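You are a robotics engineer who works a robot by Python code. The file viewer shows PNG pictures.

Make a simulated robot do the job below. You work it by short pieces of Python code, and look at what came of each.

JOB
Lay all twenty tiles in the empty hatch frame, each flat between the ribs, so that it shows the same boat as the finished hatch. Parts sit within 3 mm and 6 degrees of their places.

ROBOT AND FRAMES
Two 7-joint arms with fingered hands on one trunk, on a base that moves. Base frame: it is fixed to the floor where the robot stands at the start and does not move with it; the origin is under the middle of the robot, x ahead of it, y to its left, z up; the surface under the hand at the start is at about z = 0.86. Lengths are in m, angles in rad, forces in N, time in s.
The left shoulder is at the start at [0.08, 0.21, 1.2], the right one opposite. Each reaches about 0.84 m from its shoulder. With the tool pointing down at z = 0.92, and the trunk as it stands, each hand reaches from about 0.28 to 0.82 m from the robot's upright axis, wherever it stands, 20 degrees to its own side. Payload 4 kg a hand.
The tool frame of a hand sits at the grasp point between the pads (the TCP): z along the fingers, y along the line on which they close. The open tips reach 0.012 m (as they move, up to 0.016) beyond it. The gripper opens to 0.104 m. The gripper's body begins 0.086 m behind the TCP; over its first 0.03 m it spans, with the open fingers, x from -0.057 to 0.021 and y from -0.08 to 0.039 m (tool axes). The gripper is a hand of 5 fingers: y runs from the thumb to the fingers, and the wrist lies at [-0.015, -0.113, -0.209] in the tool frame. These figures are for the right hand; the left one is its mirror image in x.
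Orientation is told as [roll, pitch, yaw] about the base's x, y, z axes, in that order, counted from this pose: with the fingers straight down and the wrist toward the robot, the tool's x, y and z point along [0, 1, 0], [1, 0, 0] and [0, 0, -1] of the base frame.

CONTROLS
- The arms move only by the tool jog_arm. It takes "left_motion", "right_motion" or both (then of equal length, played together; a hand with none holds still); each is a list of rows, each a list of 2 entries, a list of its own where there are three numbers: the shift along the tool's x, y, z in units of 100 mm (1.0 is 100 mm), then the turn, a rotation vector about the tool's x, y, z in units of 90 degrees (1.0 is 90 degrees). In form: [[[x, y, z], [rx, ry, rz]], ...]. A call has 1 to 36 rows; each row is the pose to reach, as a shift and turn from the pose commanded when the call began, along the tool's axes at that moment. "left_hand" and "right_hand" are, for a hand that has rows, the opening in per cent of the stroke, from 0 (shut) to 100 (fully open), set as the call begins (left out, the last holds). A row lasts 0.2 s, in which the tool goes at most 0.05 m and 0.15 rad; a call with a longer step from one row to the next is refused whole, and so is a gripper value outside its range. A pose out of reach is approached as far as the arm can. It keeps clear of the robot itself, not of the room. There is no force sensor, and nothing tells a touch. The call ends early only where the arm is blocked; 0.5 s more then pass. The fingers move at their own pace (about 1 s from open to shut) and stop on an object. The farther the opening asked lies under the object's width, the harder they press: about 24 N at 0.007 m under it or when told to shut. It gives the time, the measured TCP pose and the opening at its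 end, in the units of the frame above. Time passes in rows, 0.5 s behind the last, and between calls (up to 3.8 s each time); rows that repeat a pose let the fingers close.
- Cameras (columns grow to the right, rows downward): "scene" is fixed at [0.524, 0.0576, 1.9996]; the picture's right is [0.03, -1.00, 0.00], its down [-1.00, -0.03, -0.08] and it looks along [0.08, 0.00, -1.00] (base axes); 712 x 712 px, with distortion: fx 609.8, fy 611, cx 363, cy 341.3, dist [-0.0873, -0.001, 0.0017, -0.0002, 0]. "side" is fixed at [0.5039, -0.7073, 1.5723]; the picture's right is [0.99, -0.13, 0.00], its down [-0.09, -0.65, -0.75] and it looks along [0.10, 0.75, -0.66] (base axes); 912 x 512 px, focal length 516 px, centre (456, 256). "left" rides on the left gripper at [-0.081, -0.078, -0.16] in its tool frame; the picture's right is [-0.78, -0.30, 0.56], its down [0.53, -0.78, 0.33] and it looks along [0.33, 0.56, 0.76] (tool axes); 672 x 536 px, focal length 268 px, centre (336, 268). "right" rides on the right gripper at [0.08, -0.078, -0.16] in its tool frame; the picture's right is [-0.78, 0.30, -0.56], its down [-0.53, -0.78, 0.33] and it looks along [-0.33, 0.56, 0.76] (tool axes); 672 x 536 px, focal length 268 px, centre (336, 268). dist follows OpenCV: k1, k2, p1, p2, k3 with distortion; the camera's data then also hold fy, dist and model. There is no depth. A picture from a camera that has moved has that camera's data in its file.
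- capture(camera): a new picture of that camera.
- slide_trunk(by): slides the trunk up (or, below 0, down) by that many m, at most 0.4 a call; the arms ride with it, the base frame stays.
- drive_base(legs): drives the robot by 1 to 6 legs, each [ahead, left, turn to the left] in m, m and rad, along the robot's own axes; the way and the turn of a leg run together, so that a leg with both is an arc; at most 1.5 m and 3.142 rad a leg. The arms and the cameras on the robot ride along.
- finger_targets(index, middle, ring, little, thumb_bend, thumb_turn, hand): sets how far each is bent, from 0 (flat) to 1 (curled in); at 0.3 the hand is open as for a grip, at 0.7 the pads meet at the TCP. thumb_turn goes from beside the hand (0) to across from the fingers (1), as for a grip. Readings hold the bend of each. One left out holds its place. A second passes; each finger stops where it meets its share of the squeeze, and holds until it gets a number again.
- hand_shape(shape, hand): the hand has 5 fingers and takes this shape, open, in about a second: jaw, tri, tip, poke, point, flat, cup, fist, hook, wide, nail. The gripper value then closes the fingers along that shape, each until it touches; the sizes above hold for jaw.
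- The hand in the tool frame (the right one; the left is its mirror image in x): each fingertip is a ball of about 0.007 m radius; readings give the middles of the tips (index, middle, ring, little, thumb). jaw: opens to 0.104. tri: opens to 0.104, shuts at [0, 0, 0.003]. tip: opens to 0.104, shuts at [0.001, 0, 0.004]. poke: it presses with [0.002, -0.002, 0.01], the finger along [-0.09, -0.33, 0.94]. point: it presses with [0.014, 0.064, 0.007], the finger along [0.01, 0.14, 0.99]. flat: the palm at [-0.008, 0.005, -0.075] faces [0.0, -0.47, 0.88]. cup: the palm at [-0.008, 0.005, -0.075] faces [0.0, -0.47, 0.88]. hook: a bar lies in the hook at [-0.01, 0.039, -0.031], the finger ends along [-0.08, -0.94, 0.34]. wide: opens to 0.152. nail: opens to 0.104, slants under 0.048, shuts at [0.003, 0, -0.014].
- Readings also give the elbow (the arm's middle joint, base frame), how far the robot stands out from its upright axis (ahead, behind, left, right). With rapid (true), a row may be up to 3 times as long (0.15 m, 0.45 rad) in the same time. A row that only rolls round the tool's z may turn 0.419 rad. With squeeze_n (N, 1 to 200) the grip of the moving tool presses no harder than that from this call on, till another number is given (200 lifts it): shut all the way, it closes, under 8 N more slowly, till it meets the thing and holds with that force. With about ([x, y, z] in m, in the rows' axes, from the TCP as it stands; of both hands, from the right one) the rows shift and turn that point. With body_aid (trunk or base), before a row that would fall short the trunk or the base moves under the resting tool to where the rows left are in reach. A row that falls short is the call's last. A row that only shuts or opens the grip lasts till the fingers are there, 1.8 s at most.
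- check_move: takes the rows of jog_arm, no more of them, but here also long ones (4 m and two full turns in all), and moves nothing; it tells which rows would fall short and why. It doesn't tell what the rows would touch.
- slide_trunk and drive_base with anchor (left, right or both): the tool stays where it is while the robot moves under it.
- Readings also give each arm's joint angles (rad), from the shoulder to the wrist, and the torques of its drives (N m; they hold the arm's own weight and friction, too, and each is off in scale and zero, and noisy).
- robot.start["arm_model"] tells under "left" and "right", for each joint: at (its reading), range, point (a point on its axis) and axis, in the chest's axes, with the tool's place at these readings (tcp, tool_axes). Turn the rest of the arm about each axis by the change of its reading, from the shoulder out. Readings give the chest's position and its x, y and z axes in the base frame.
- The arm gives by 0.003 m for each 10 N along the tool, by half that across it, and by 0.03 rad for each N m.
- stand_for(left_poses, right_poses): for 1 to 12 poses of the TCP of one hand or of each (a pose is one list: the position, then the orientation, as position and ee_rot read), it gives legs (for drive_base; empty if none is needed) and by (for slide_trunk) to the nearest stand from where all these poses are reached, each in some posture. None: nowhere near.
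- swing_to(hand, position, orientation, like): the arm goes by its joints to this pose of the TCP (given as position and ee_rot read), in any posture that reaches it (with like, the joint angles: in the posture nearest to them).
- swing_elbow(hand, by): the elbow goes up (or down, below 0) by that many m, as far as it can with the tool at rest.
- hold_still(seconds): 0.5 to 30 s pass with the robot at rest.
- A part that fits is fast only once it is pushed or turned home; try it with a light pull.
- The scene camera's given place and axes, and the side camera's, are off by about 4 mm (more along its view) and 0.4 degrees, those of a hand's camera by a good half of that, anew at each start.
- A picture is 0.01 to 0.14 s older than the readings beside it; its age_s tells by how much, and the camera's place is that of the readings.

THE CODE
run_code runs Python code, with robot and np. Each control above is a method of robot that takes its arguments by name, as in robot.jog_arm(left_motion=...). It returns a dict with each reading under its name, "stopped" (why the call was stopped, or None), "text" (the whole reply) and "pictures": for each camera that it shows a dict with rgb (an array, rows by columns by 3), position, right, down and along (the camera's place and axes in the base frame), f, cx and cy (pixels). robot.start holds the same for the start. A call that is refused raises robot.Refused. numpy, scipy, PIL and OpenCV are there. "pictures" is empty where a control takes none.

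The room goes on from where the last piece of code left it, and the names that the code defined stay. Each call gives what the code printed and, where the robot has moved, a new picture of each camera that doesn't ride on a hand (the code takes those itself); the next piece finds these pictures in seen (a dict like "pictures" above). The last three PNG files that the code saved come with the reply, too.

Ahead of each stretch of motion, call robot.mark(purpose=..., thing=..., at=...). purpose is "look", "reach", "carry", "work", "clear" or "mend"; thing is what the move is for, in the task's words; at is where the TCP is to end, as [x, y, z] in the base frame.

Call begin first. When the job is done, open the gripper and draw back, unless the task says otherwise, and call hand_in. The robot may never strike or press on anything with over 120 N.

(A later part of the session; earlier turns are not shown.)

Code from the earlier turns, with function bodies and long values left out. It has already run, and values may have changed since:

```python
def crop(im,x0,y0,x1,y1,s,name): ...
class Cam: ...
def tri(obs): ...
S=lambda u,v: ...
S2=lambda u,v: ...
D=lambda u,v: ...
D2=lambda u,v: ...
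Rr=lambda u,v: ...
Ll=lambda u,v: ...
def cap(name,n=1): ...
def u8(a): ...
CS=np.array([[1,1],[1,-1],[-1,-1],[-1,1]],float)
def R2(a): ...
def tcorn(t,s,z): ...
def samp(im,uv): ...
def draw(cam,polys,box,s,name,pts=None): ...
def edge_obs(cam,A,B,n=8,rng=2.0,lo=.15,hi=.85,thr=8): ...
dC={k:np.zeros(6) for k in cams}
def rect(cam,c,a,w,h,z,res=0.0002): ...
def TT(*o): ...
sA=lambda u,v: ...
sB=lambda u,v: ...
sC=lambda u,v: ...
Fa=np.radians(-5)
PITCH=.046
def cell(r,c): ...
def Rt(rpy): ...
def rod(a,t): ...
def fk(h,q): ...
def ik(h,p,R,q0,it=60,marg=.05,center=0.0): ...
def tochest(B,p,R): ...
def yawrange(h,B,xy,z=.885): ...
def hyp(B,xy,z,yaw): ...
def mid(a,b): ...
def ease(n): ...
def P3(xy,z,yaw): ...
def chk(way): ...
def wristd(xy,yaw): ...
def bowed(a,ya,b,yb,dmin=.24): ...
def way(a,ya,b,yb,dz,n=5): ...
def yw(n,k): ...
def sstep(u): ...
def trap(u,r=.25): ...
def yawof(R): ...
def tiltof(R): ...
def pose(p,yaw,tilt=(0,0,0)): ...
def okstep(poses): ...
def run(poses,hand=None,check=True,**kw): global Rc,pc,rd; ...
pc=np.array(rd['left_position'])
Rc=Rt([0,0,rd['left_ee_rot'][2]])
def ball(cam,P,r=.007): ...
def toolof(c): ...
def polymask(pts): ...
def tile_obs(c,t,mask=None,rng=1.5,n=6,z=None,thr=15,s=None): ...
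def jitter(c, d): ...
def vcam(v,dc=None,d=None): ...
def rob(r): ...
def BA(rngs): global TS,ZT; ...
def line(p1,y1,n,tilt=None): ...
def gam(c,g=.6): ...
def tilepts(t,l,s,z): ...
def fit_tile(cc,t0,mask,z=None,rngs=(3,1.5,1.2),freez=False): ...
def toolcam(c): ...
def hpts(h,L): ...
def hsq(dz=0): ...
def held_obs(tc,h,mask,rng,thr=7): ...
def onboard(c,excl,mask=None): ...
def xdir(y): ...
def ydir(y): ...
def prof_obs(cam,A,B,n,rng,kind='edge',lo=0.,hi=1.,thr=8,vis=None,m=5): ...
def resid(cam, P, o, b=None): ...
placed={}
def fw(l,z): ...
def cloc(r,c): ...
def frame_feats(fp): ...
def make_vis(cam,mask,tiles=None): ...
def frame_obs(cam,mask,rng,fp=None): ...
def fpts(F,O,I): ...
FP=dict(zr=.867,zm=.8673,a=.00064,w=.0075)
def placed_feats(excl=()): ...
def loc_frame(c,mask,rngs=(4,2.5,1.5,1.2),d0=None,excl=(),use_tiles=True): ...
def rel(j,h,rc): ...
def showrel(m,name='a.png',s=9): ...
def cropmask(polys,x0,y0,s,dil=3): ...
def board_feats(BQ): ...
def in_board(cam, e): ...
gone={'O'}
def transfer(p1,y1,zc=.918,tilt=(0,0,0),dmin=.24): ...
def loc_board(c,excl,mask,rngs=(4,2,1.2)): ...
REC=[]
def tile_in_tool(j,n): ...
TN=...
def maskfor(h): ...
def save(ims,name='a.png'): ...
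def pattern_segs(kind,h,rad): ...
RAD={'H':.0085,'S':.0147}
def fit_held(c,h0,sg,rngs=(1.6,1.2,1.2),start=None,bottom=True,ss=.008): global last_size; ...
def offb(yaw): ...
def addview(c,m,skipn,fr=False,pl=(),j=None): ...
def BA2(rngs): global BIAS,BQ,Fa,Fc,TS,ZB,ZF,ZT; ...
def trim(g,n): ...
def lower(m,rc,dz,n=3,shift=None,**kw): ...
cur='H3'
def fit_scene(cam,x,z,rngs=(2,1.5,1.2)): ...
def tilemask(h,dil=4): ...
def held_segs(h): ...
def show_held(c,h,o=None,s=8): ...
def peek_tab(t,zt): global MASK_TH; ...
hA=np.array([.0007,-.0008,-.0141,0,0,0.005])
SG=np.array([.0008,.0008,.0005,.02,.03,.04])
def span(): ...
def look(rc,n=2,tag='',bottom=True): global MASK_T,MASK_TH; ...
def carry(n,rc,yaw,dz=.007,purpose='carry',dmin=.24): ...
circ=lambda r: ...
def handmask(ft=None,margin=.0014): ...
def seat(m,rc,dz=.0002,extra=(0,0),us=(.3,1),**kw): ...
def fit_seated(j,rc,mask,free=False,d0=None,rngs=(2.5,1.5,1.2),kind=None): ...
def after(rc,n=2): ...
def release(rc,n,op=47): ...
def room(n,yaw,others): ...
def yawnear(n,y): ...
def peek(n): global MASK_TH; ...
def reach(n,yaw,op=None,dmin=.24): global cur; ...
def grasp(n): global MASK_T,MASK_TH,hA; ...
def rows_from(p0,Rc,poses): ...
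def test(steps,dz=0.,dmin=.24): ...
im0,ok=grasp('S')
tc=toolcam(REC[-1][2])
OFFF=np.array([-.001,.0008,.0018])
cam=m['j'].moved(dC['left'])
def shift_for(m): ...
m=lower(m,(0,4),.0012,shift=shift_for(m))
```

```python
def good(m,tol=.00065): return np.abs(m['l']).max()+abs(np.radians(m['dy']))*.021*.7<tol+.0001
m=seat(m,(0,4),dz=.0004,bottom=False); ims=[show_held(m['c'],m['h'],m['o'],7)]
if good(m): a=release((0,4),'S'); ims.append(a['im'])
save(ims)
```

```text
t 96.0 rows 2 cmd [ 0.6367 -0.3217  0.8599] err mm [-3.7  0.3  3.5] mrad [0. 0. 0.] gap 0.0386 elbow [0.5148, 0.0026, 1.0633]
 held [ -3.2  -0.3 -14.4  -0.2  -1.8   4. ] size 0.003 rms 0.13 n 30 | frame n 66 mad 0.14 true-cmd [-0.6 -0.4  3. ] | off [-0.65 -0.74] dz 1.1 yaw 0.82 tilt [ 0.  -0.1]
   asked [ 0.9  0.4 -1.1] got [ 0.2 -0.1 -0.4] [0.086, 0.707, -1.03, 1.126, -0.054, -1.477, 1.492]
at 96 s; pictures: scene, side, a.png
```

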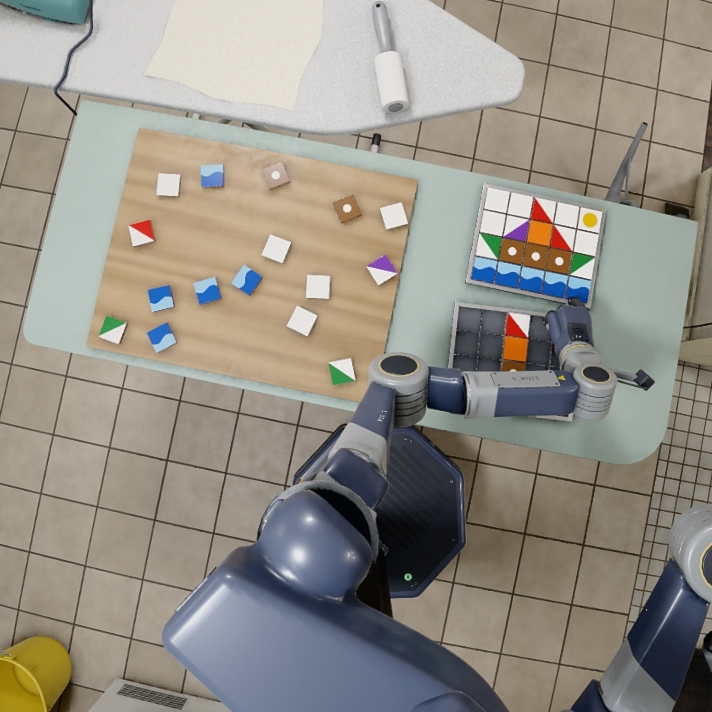

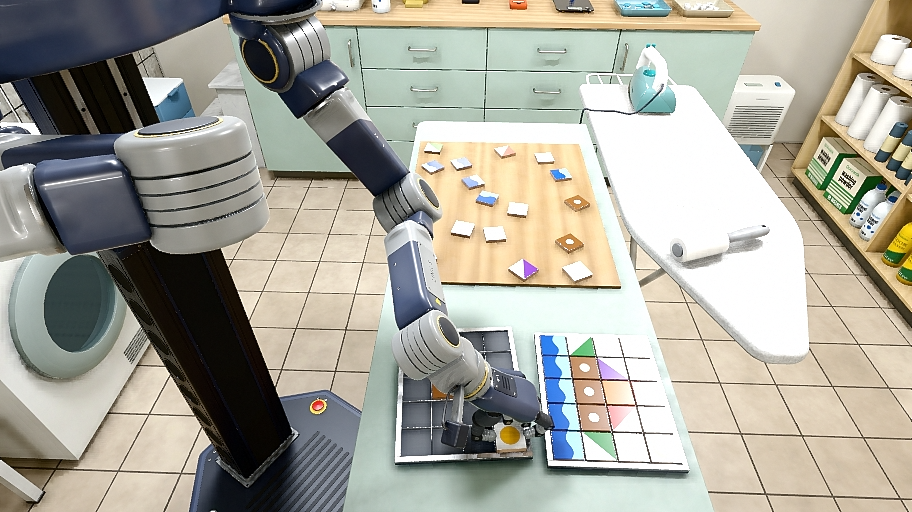

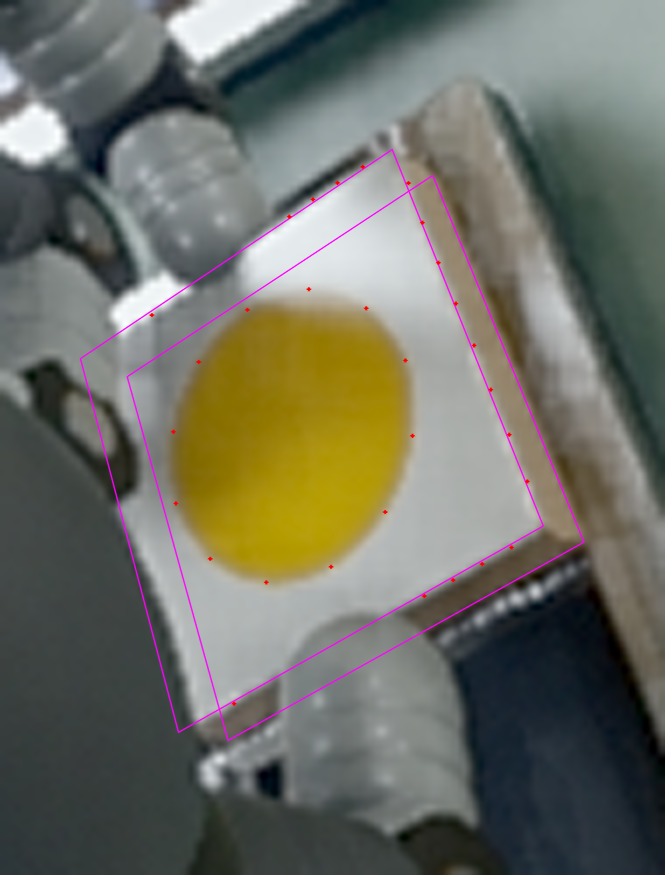

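```python
def nudge(m,rc,d,dyaw=0,rows=2,**kw):
    run([pose(pc+np.r_[R2(Fa)@np.array(d[:2]),d[2]],yawof(Rc)+dyaw,tiltof(Rc))]*rows,check=False); m2=look(rc,**kw); print('   asked',np.array(d)*1000,'got',((toolof(m2['j'])[0]-toolof(m['j'])[0])*1000).round(1)); return m2
m=nudge(m,(0,4),[.0003,.0006,0.0002],-.3,bottom=False); ims=[show_held(m['c'],m['h'],m['o'],7)]
if good(m): a=release((0,4),'S'); ims.append(a['im'])
save(ims)
```

```text
t 96.4 rows 2 cmd [ 0.637  -0.3212  0.8601] err mm [-3.3 -1.2  3.9] mrad [-1. -2. -2.] gap 0.0383 elbow [0.5169, 0.0068, 1.0661]
 held [ -3.4  -0.3 -14.2  -0.9   3.5  -6.7] size 0.000 rms 0.14 n 30 | frame n 67 mad 0.16 true-cmd [-1.  -0.5  2.8] | off [-0.79 -0.42] dz 1.0 yaw 1.34 tilt [ 0.2 -0.2]
   asked [0.3 0.6 0.2] got [-0.1  0.5  0. ]
at 96 s; pictures: scene, side, a.png
```

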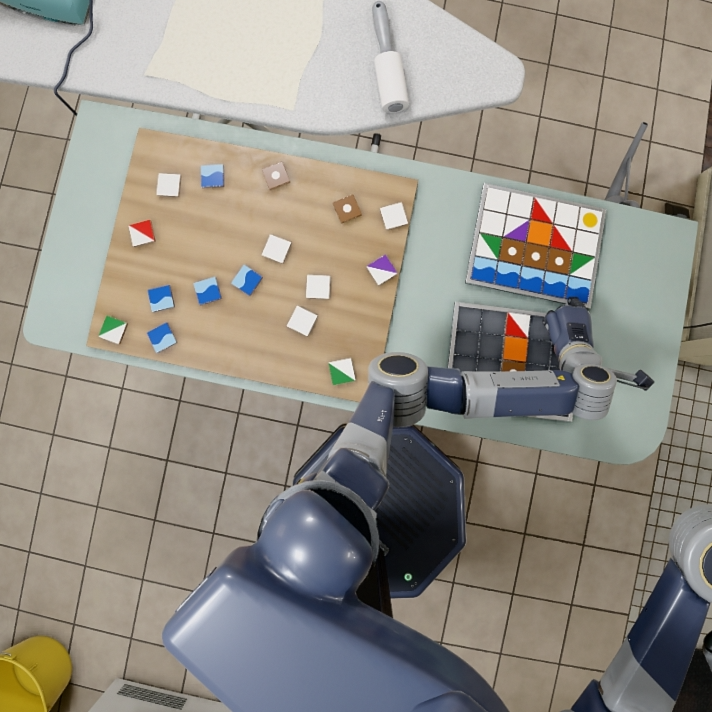

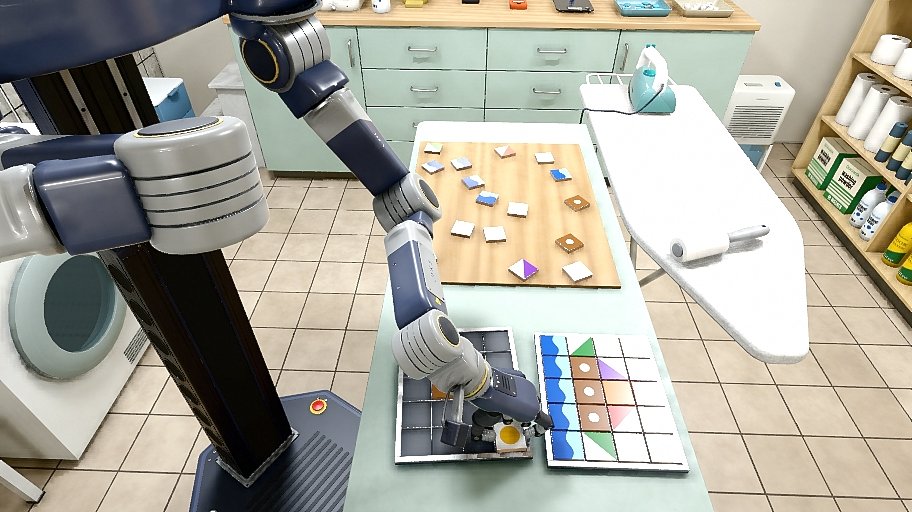

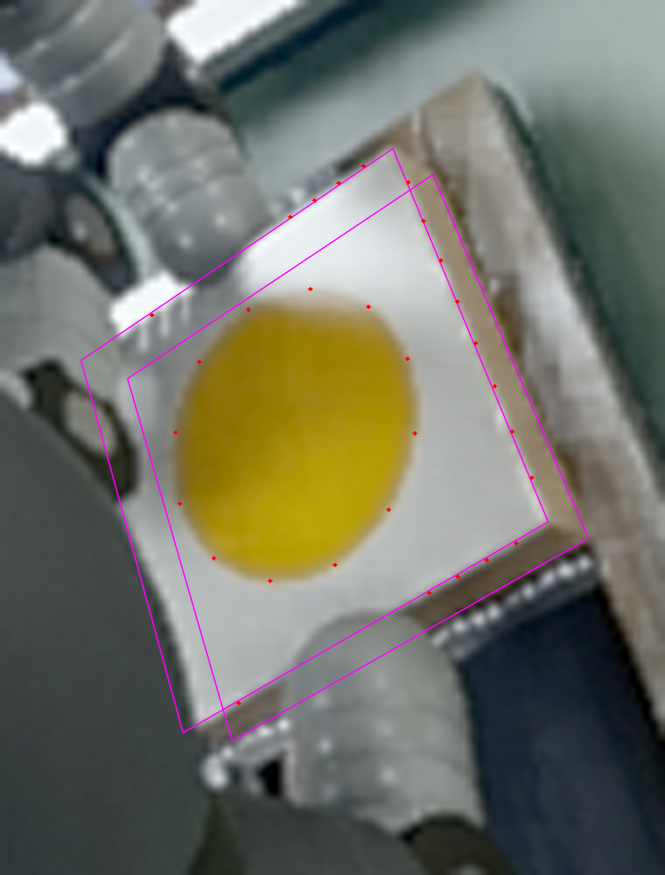

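```python
def overlay(c,j,h,rc,s=9,box=(325,255,395,350)):
    cam=j.moved(dC['left']); p,R=toolof(j); hw=PITCH/2-FP['a']
    cellq=np.array([fw(cloc(*rc)+q*hw,FP['zr']) for q in CS]); out=np.array([fw(q*[2*PITCH+FP['w']-FP['a'],2.5*PITCH+FP['w']-FP['a']],FP['zm']) for q in CS])
    seg=[np.linspace(out[e],out[(e+1)%4],2) for e in(0,1)]
    return draw(gam(cam,.7),[cellq,p+hpts(h,hsq(.008))@R.T]+seg,box,s,None)
ll=[r for r in REC if r[0]=='look']
h1,_,_=fit_held(ll[-4][2],hA,SG)
save([overlay(ll[-4][2],ll[-4][3],h1,(0,4),11),overlay(m['c'],m['j'],m['h'],(0,4),11)])
print([(k,np.median(m['inf']['r'][m['inf']['kinds']==k]).round(2)) for k in('ridge','in','out','tile')])
```

```text
[('ridge', np.float64(0.03)), ('in', np.float64(-0.11)), ('out', np.float64(0.07)), ('tile', np.float64(0.02))]
at 96 s; pictures: a.png
```

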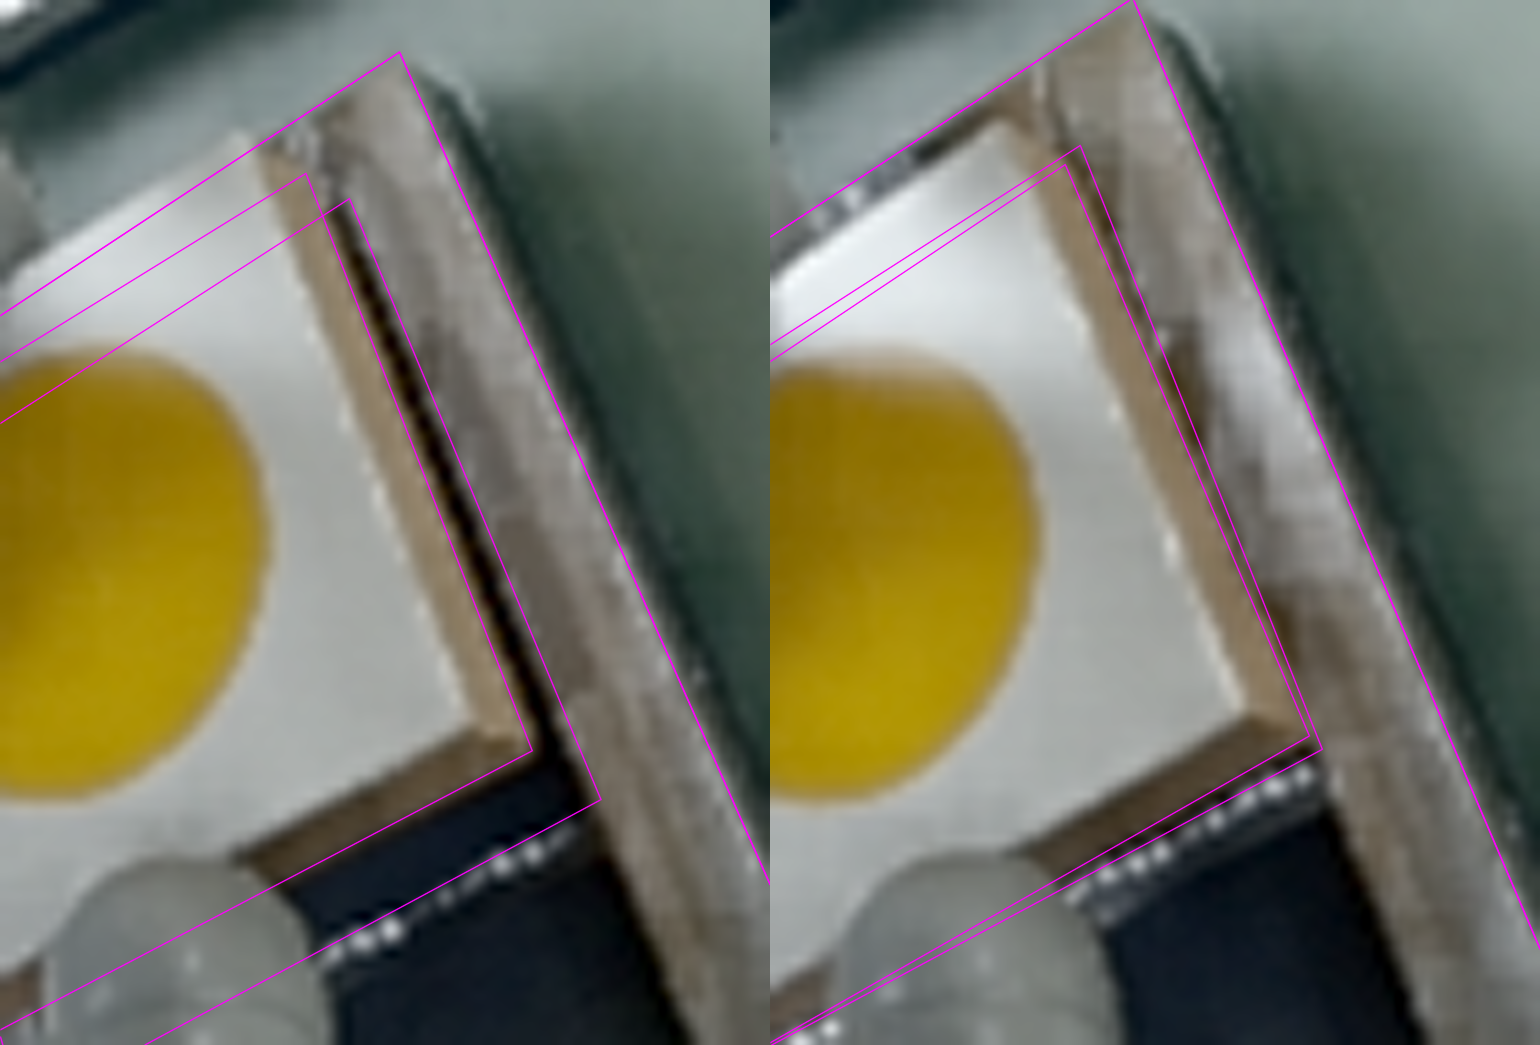

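```python
import inspect
print(pc, yawof(Rc), cur, gone, placed)
```

```text
[ 0.637  -0.3212  0.8601] -4.211662204539265 S {'R2', 'H3', 'S', 'O'} {(1, 2): array([ 0.0003,  0.0002, -0.0012]), (0, 2): array([-0.0005,  0.0003, -0.0127]), (2, 2): array([ 0.0002, -0.0001, -0.0146])}
at 96 s; pictures: none, as the robot has not moved
```

```python
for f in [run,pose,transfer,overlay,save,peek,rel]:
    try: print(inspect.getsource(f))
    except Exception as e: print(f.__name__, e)
m=look((0,4),bottom=False)
r_=overlay(m['c'],m['j'],m['h'],(0,4))
print(type(r_))
```

```text
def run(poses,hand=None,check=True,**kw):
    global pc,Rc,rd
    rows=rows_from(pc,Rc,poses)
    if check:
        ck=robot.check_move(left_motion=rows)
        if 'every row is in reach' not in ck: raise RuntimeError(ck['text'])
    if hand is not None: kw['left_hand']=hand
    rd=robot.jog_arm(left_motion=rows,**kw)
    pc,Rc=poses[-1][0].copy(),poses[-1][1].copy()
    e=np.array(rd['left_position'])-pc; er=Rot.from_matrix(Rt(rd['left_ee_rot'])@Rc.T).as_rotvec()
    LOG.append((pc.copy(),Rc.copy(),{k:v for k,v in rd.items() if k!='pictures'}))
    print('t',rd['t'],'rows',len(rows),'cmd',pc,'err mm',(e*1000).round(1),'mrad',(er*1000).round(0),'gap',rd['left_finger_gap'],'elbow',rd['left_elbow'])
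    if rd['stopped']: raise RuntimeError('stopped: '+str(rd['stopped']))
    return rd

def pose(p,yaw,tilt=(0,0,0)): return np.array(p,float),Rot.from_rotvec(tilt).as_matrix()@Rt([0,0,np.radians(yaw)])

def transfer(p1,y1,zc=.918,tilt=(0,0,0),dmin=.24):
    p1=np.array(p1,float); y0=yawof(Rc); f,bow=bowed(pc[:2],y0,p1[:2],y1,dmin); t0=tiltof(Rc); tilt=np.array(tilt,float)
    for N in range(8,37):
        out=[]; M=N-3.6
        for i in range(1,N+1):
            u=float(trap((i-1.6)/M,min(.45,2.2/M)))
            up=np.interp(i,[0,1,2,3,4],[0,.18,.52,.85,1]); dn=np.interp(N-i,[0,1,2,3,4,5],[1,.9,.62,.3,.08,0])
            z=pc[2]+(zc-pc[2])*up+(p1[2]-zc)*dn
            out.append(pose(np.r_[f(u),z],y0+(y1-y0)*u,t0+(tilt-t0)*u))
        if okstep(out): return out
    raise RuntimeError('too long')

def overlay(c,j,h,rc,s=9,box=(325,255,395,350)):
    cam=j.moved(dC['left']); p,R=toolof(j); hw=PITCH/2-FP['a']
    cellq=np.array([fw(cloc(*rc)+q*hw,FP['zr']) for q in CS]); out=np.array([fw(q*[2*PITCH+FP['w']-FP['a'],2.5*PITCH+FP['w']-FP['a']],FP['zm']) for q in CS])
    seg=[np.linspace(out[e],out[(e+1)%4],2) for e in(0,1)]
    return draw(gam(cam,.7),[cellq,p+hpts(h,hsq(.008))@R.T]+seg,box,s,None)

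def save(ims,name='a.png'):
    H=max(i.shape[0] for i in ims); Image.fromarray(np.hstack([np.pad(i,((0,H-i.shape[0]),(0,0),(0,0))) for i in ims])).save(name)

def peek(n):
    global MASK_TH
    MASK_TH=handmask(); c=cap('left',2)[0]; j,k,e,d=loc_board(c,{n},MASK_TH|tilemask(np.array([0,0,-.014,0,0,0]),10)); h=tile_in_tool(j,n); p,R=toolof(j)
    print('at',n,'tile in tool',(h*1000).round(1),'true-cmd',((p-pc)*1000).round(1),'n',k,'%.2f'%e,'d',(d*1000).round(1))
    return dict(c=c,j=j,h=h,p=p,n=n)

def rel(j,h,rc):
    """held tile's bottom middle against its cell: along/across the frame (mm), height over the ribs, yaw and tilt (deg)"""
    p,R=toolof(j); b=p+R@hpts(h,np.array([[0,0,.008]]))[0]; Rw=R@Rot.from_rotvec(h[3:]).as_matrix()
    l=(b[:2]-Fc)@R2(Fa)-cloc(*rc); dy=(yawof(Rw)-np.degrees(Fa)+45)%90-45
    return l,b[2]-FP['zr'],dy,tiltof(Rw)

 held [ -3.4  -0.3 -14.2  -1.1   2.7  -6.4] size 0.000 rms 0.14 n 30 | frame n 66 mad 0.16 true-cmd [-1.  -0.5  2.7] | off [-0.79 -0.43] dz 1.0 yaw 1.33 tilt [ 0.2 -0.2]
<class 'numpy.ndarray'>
at 96 s; pictures: none, as the robot has not moved
```

```python
robot.mark(purpose='carry',thing=TN['S'],at=(pc+OFFF).tolist())
m=nudge(m,(0,4),[0.0001,0.0005,0.002],-1.0,bottom=False)
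save([overlay(m['c'],m['j'],m['h'],(0,4)),m['im']])
```

```text
t 97.3 rows 2 cmd [ 0.6372 -0.3207  0.8621] err mm [-4.   0.9  2. ] mrad [ 1.  3. -3.] gap 0.038 elbow [0.5151, 0.0082, 1.0624]
 held [ -3.9  -0.3 -14.2   3.1  20.7 -18.2] size 0.001 rms 0.13 n 29 | frame n 79 mad 0.19 true-cmd [-1.   1.1  1.3] | off [-0.97  1.24] dz 1.5 yaw 0.58 tilt [1.3 0.3]
   asked [0.1 0.5 2. ] got [0.1 2.  0.6]
at 97 s; pictures: scene, side, a.png
```

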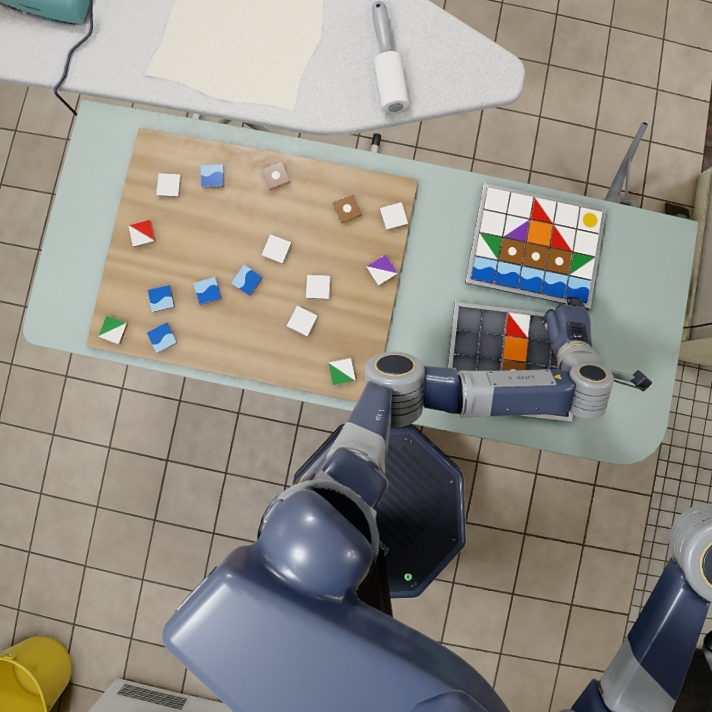

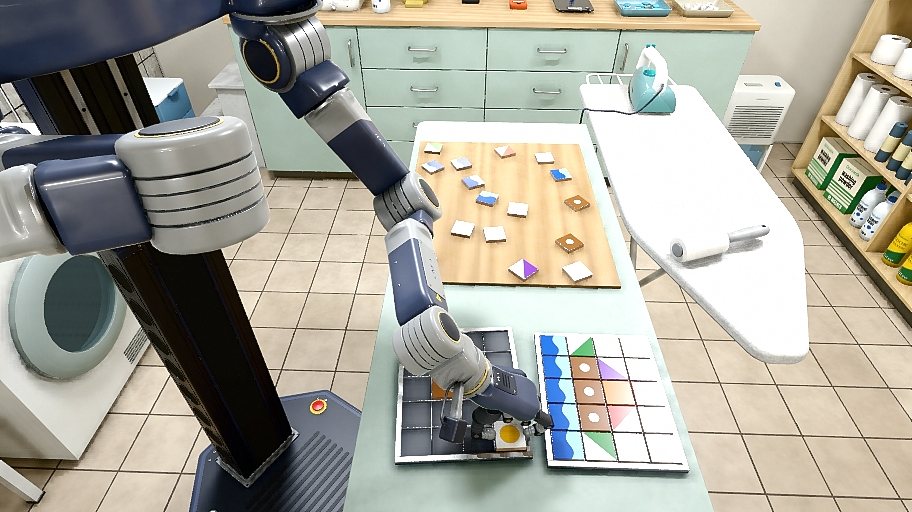

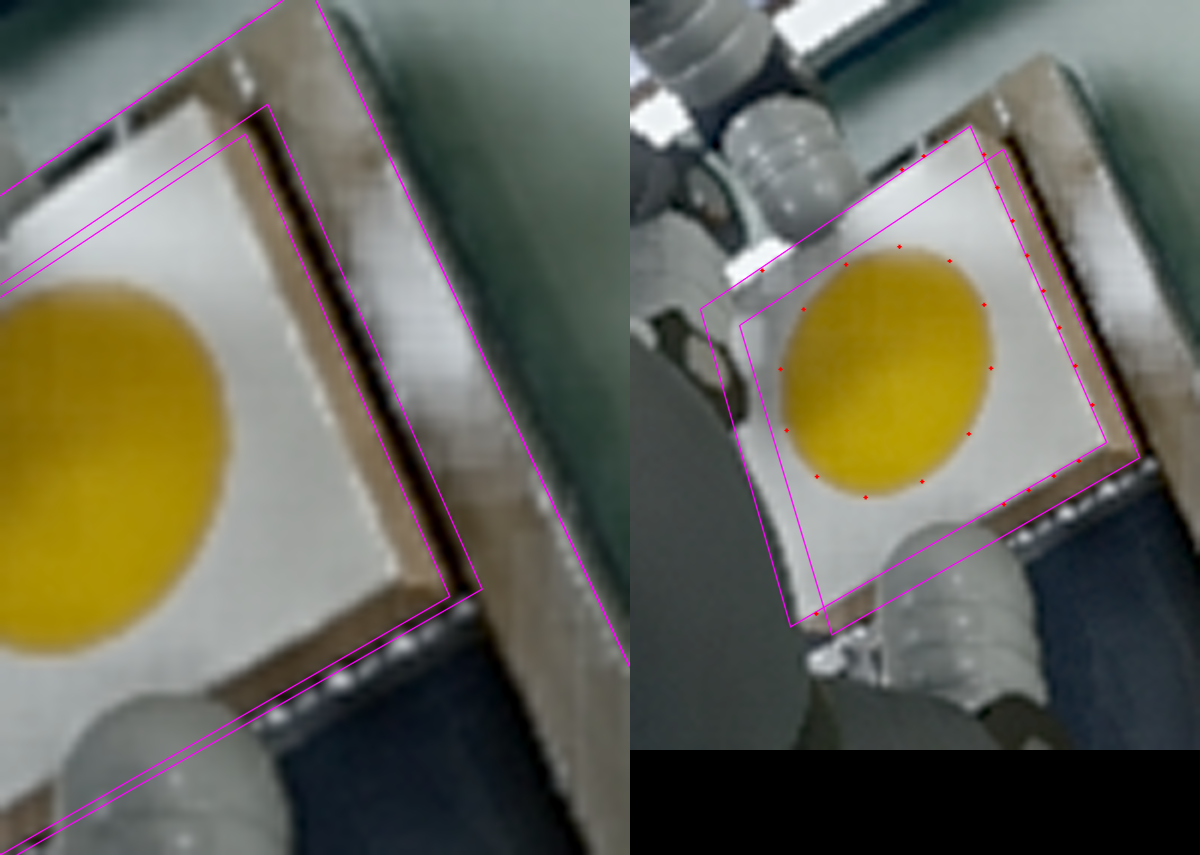

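```python
m=nudge(m,(0,4),[0.0011,-0.0009,0.0],-.3,bottom=False)
save([overlay(m['c'],m['j'],m['h'],(0,4)),m['im']])
```

```text
t 98.0 rows 2 cmd [ 0.6382 -0.3217  0.8621] err mm [-3.5  0.9  3. ] mrad [1. 5. 2.] gap 0.0383 elbow [0.5166, 0.0073, 1.0645]
 held [ -3.3  -0.1 -14.3  12.6  29.2  10.7] size 0.000 rms 0.14 n 29 | frame n 74 mad 0.16 true-cmd [-0.7  0.7  1.5] | off [0.6  0.69] dz 1.8 yaw -1.03 tilt [1.9 0.8]
   asked [ 1.1 -0.9  0. ] got [ 1.3 -1.3  0.2]
at 98 s; pictures: scene, side, a.png
```

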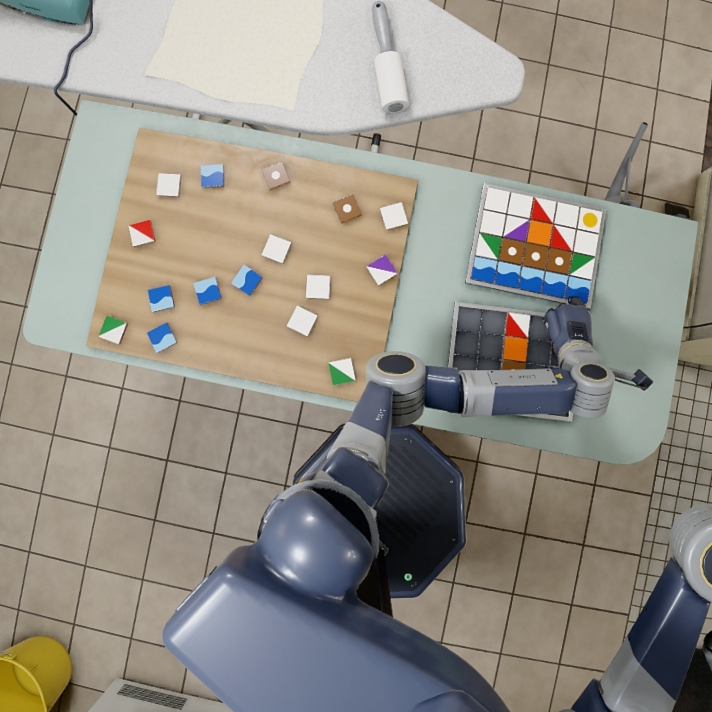

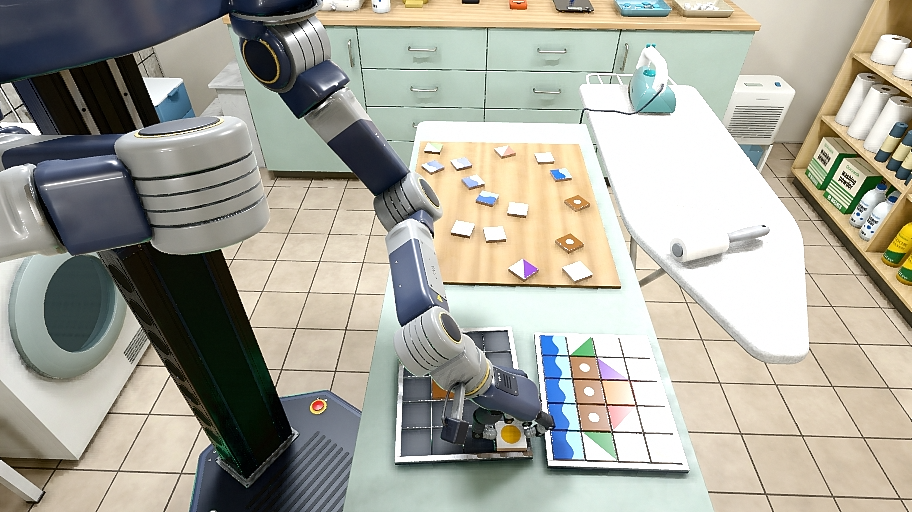

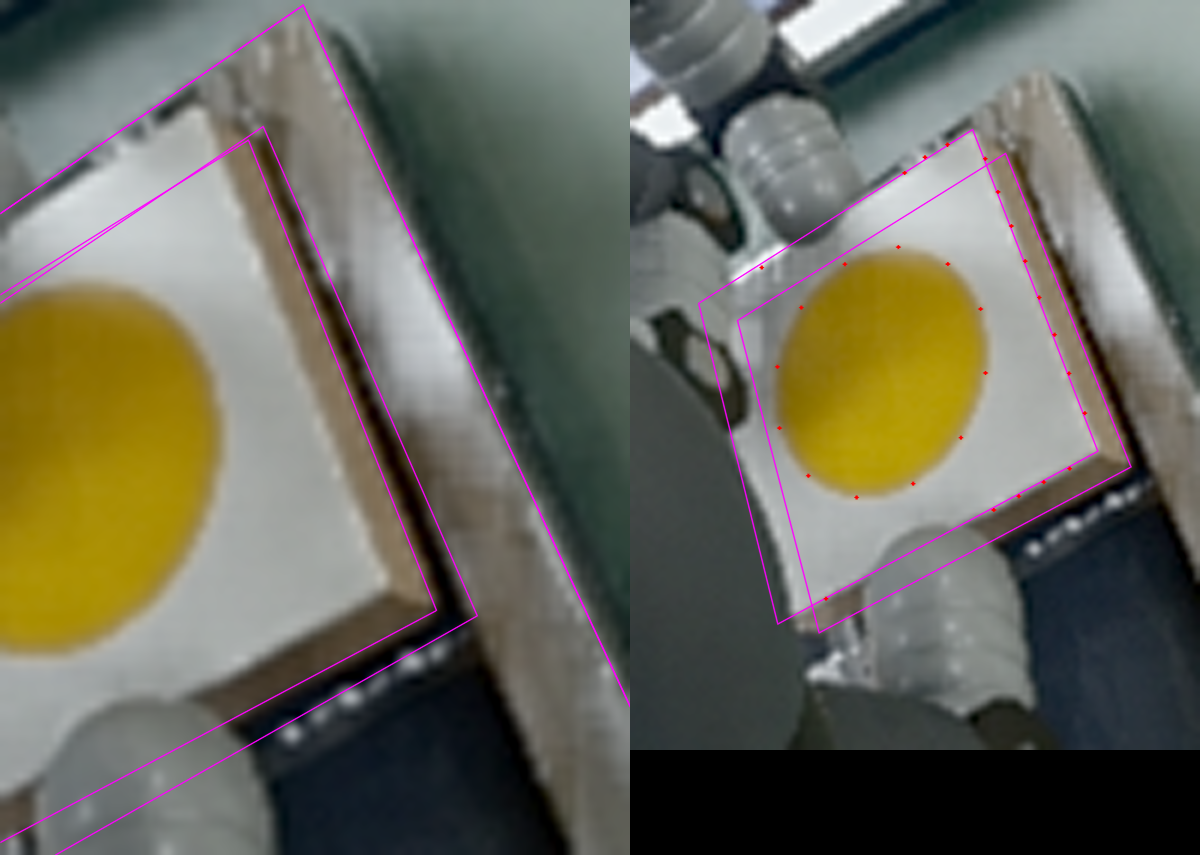

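```python
m=nudge(m,(0,4),[-0.0006,-0.0003,0.0],.5,bottom=False)
ims=[overlay(m['c'],m['j'],m['h'],(0,4))]
if good(m,.0007):
    a=release((0,4),'S'); ims+=[a['im']]
save(ims)
```

```text
t 98.5 rows 2 cmd [ 0.6376 -0.3219  0.8621] err mm [-3.   1.4  3.2] mrad [1. 7. 0.] gap 0.0383 elbow [0.5167, 0.0081, 1.0643]
 held [ -3.3  -0.1 -14.2  16.6  34.5   9.8] size -0.001 rms 0.16 n 29 | frame n 74 mad 0.15 true-cmd [0.3 1.  1.8] | off [0.93 0.86] dz 2.1 yaw -0.97 tilt [2.2 1. ]
   asked [-0.6 -0.3  0. ] got [0.4 0.1 0.3]
at 99 s; pictures: scene, side, a.png
```

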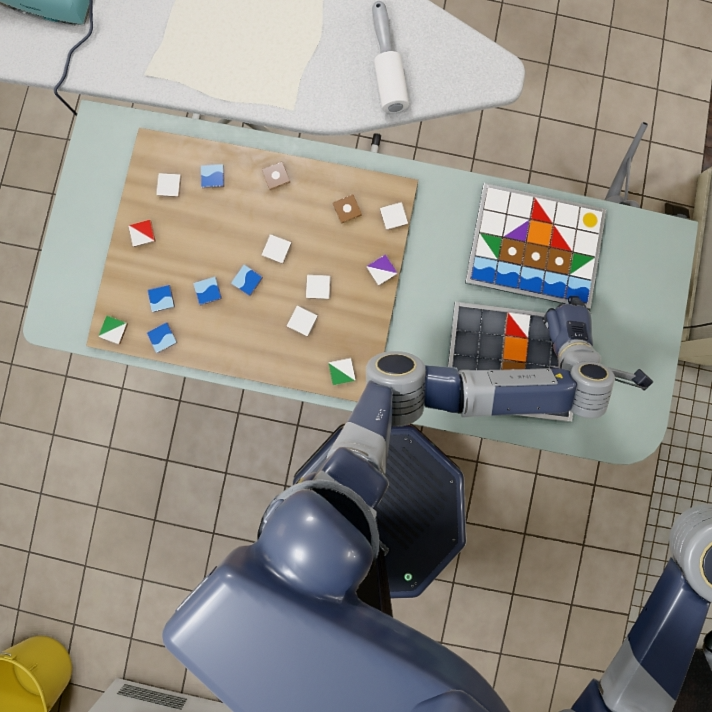

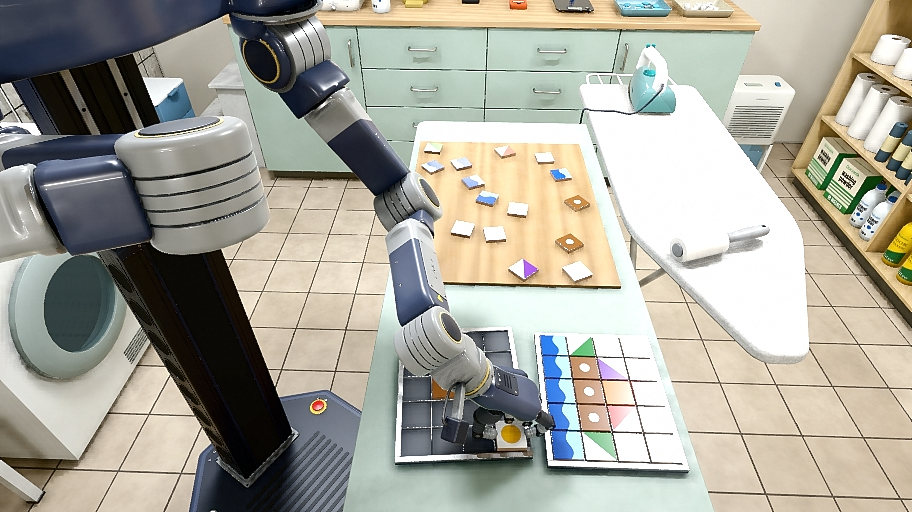

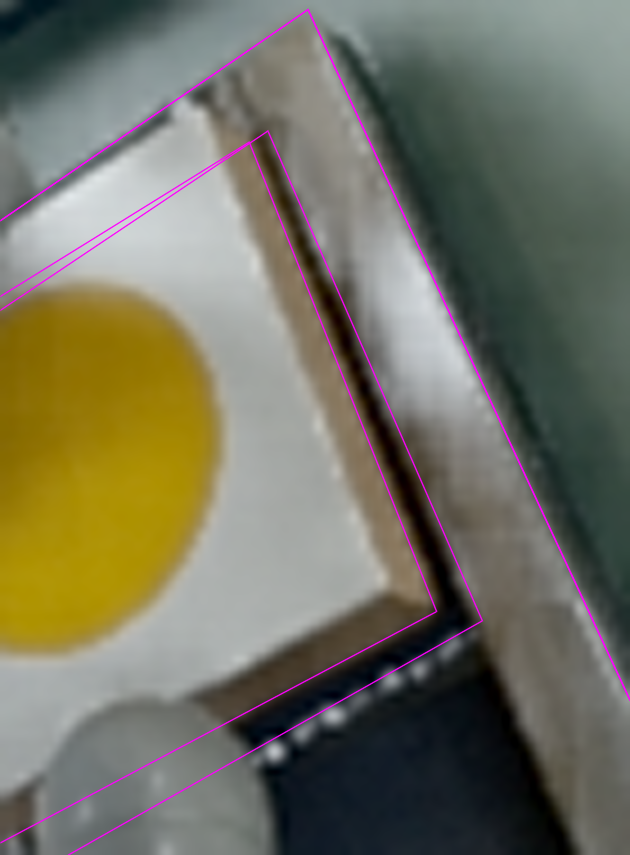

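```python
m=nudge(m,(0,4),[-0.0007,-0.0004,-0.0003],.5,rows=3,bottom=False)
ims=[overlay(m['c'],m['j'],m['h'],(0,4))]
if good(m,.0008):
    a=release((0,4),'S'); ims+=[a['im']]
save(ims)
```

```text
t 99.2 rows 3 cmd [ 0.6369 -0.3223  0.8618] err mm [-2.3  1.7  2.8] mrad [2. 4. 2.] gap 0.0383 elbow [0.5141, 0.006, 1.064]
 held [ -3.3  -0.1 -14.3  13.8  32.3  11.1] size -0.000 rms 0.14 n 29 | frame n 71 mad 0.16 true-cmd [-0.2  1.3  1.7] | off [-0.16  0.66] dz 1.8 yaw -0.05 tilt [2.1 0.8]
   asked [-0.7 -0.4 -0.3] got [-1.2 -0.1 -0.4]
t 100.3 rows 1 cmd [ 0.6369 -0.3223  0.8618] err mm [-4.   1.9  3.4] mrad [ 0.  1. -2.] gap 0.0467 elbow [0.5141, 0.006, 1.064]
   tips [  0.2  30.  -13.6  -1.3 -30.8 -13.9]
seated fit: off [-0.38 -0.34] yaw 0.02 size -0.002 rms 0.16 n 39 | free: off [-0.07 -0.03] dz -0.59 tilt [0.3 0. ] rms 0.16 | frame 73 0.18 [-1.   1.1  2.3]
at 100 s; pictures: scene, side, a.png
```

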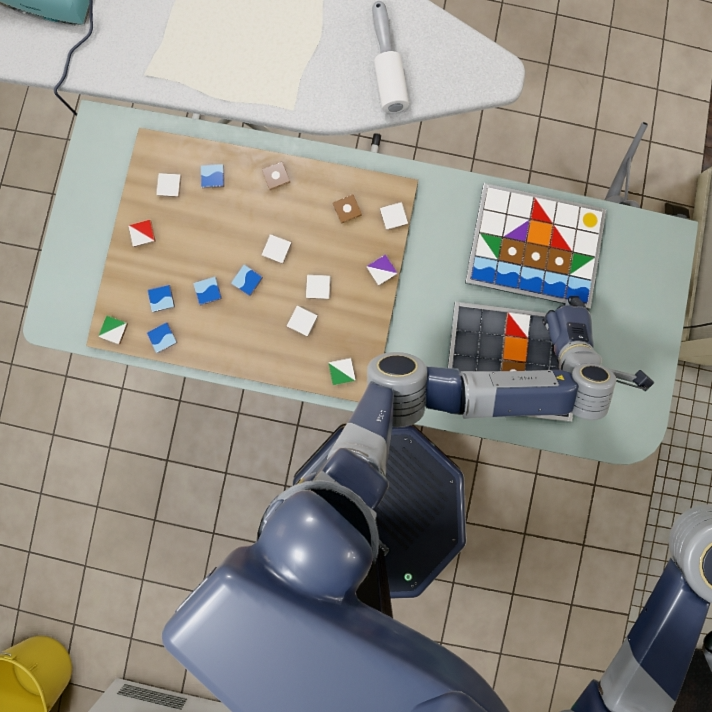

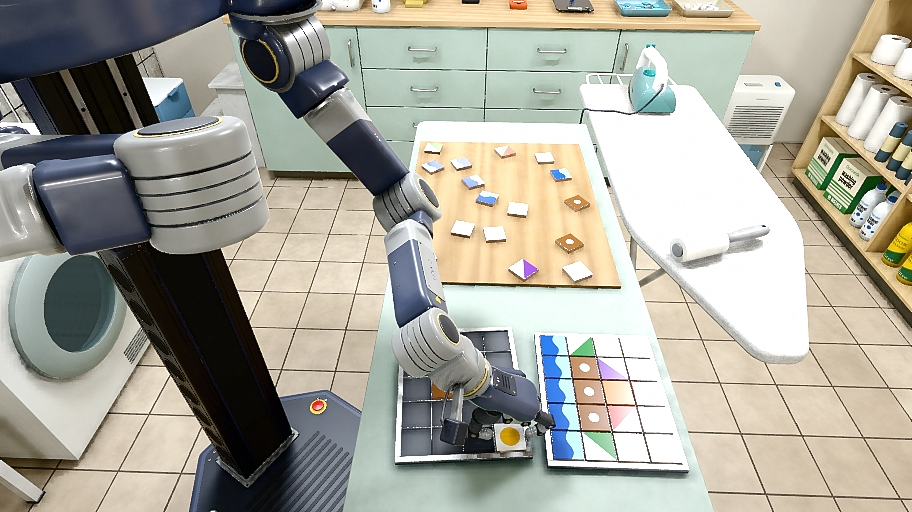

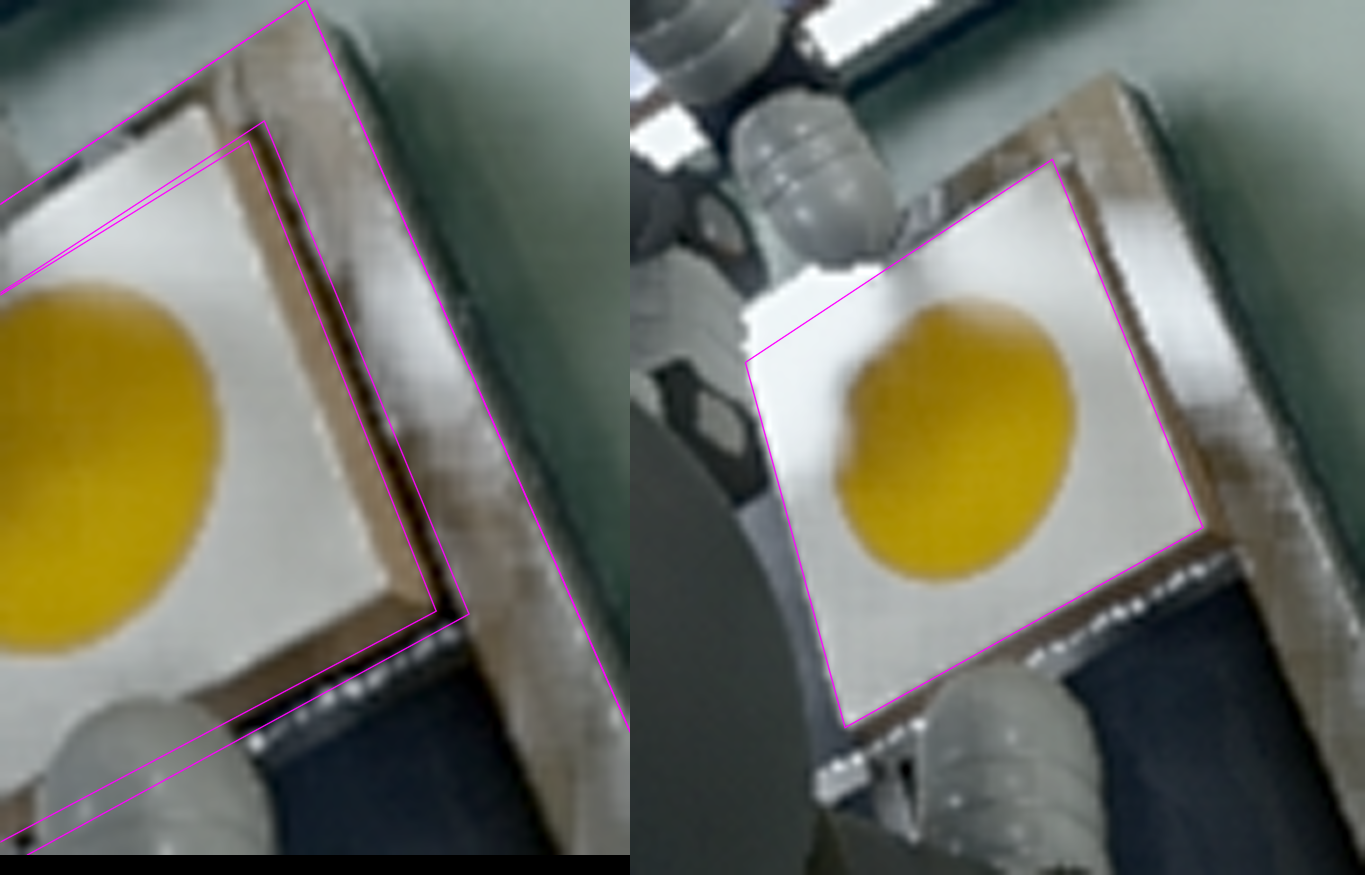

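```python
g=reach('G2',103)
ok0=abs(g['h'][1])<.0027 and -.016<g['h'][2]<-.011 and abs(g['h'][0]+.002)<.004
print(ok0)
if ok0:
    im0,ok=grasp('G2'); print(ok); save([im0])
```

```text
==  G2 yaw 103.3 room (70, 'W5')
t 105.1 rows 19 cmd [0.5445 0.0937 0.858 ] err mm [-3.7  1.5  6.2] mrad [1. 2. 2.] gap 0.0489 elbow [0.254, -0.0282, 1.0445]
    [-1.407, 0.545, 2.061, 1.868, -1.108, -1.721, 1.74] [ -1.2  31.2 -13.8  -0.8 -32.1 -13.4]
at G2 tile in tool [ -3.4  -1.5 -13.3   4.5  -2.6   3.7] true-cmd [-2.5  1.6  3.6] n 70 0.76 d [0.8 1.  0.3 2.2 0.8 1.4]
True
t 106.0 rows 2 cmd [0.5445 0.0937 0.858 ] err mm [-3.   1.7  2.9] mrad [4. 3. 5.] gap 0.0411 elbow [0.254, -0.0282, 1.0445]
gripped: before [ -2.9  -3.  -14.6   8.2  -3.8   5.1] now [ -4.3  -0.6 -14.6   8.2  -3.8   1.3] size -0.005 rms 0.10 n 16 true-cmd [-2.5  3.1  2.3] tips [ -1.4  27.4 -14.8  -1.1 -27.2 -15.8] span 54.6
True
at 106 s; pictures: scene, side, a.png
```

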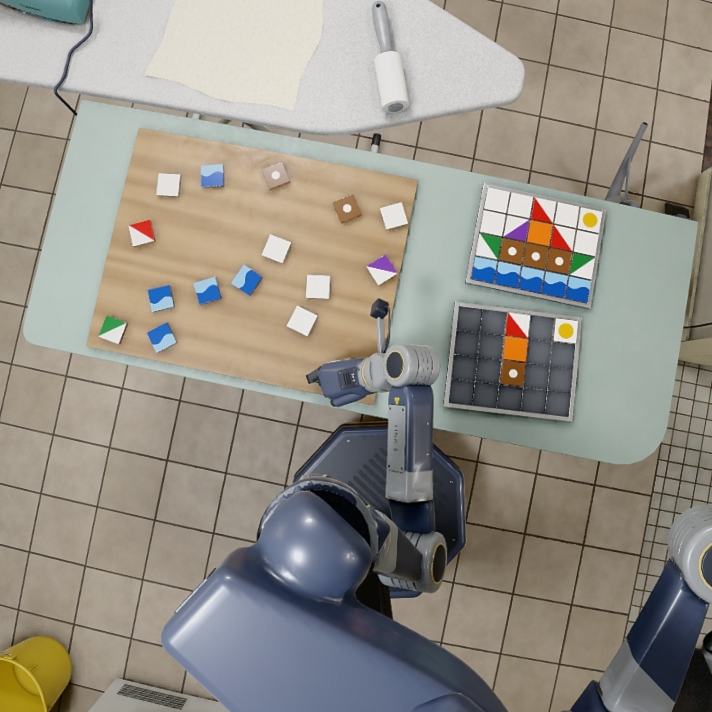

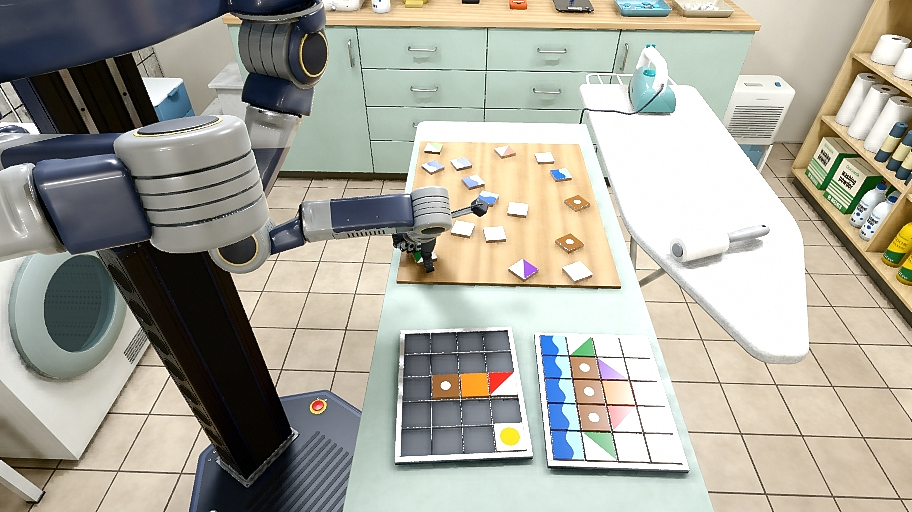

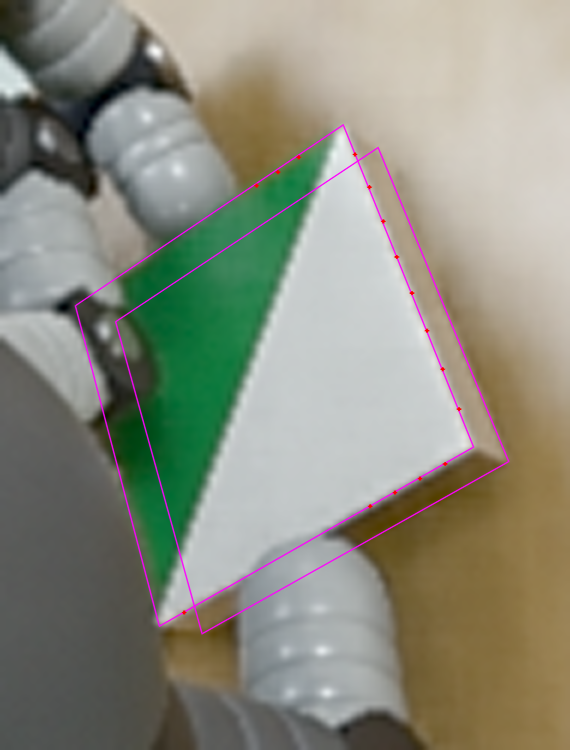

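```python
rc=(2,4)
m=carry('G2',rc,-5,dz=.0065)
ims=[m['im']]
m['l']=m['l']-np.array([0,.0003])
m=lower(m,rc,.0025,shift=shift_for(m),bottom=False)
ims+=[overlay(m['c'],m['j'],m['h'],rc)]
save(ims); print(good(m))
```

```text
t 110.2 rows 19 cmd [ 0.5467 -0.3134  0.8662] err mm [-3.9  0.5  0.8] mrad [1. 5. 1.] gap 0.0382 elbow [0.2411, -0.0549, 1.0677]
   span 52.5 [-1.384, 0.707, 1.276, 1.304, -1.183, -1.145, 0.962] [ -2.8  25.6 -13.1  -2.  -26.9 -15. ]
 held [ -4.7  -0.6 -14.5  14.7  10.   -4.7] size -0.002 rms 0.12 n 28 | frame n 89 mad 0.16 true-cmd [-0.4  0.   0.3] | off [ 0.62 -1.06] dz 4.9 yaw 0.27 tilt [0.8 1. ]
t 111.2 rows 3 cmd [ 0.5459 -0.3124  0.863 ] err mm [-4.1  1.   1.7] mrad [ 4.  6. -3.] gap 0.0382 elbow [0.2392, -0.0482, 1.0659]
 held [ -4.6  -0.5 -14.5  12.3  15.5  -4.2] size -0.002 rms 0.08 n 16 | frame n 84 mad 0.14 true-cmd [-1.1 -0.   0.8] | off [-0.87 -0.19] dz 2.2 yaw -0.19 tilt [1.1 0.9]
   asked [-0.8  1.  -3.1] got [-1.5  0.9 -2.7] [-1.388, 0.698, 1.279, 1.304, -1.176, -1.14, 0.958]
False
at 111 s; pictures: scene, side, a.png
```

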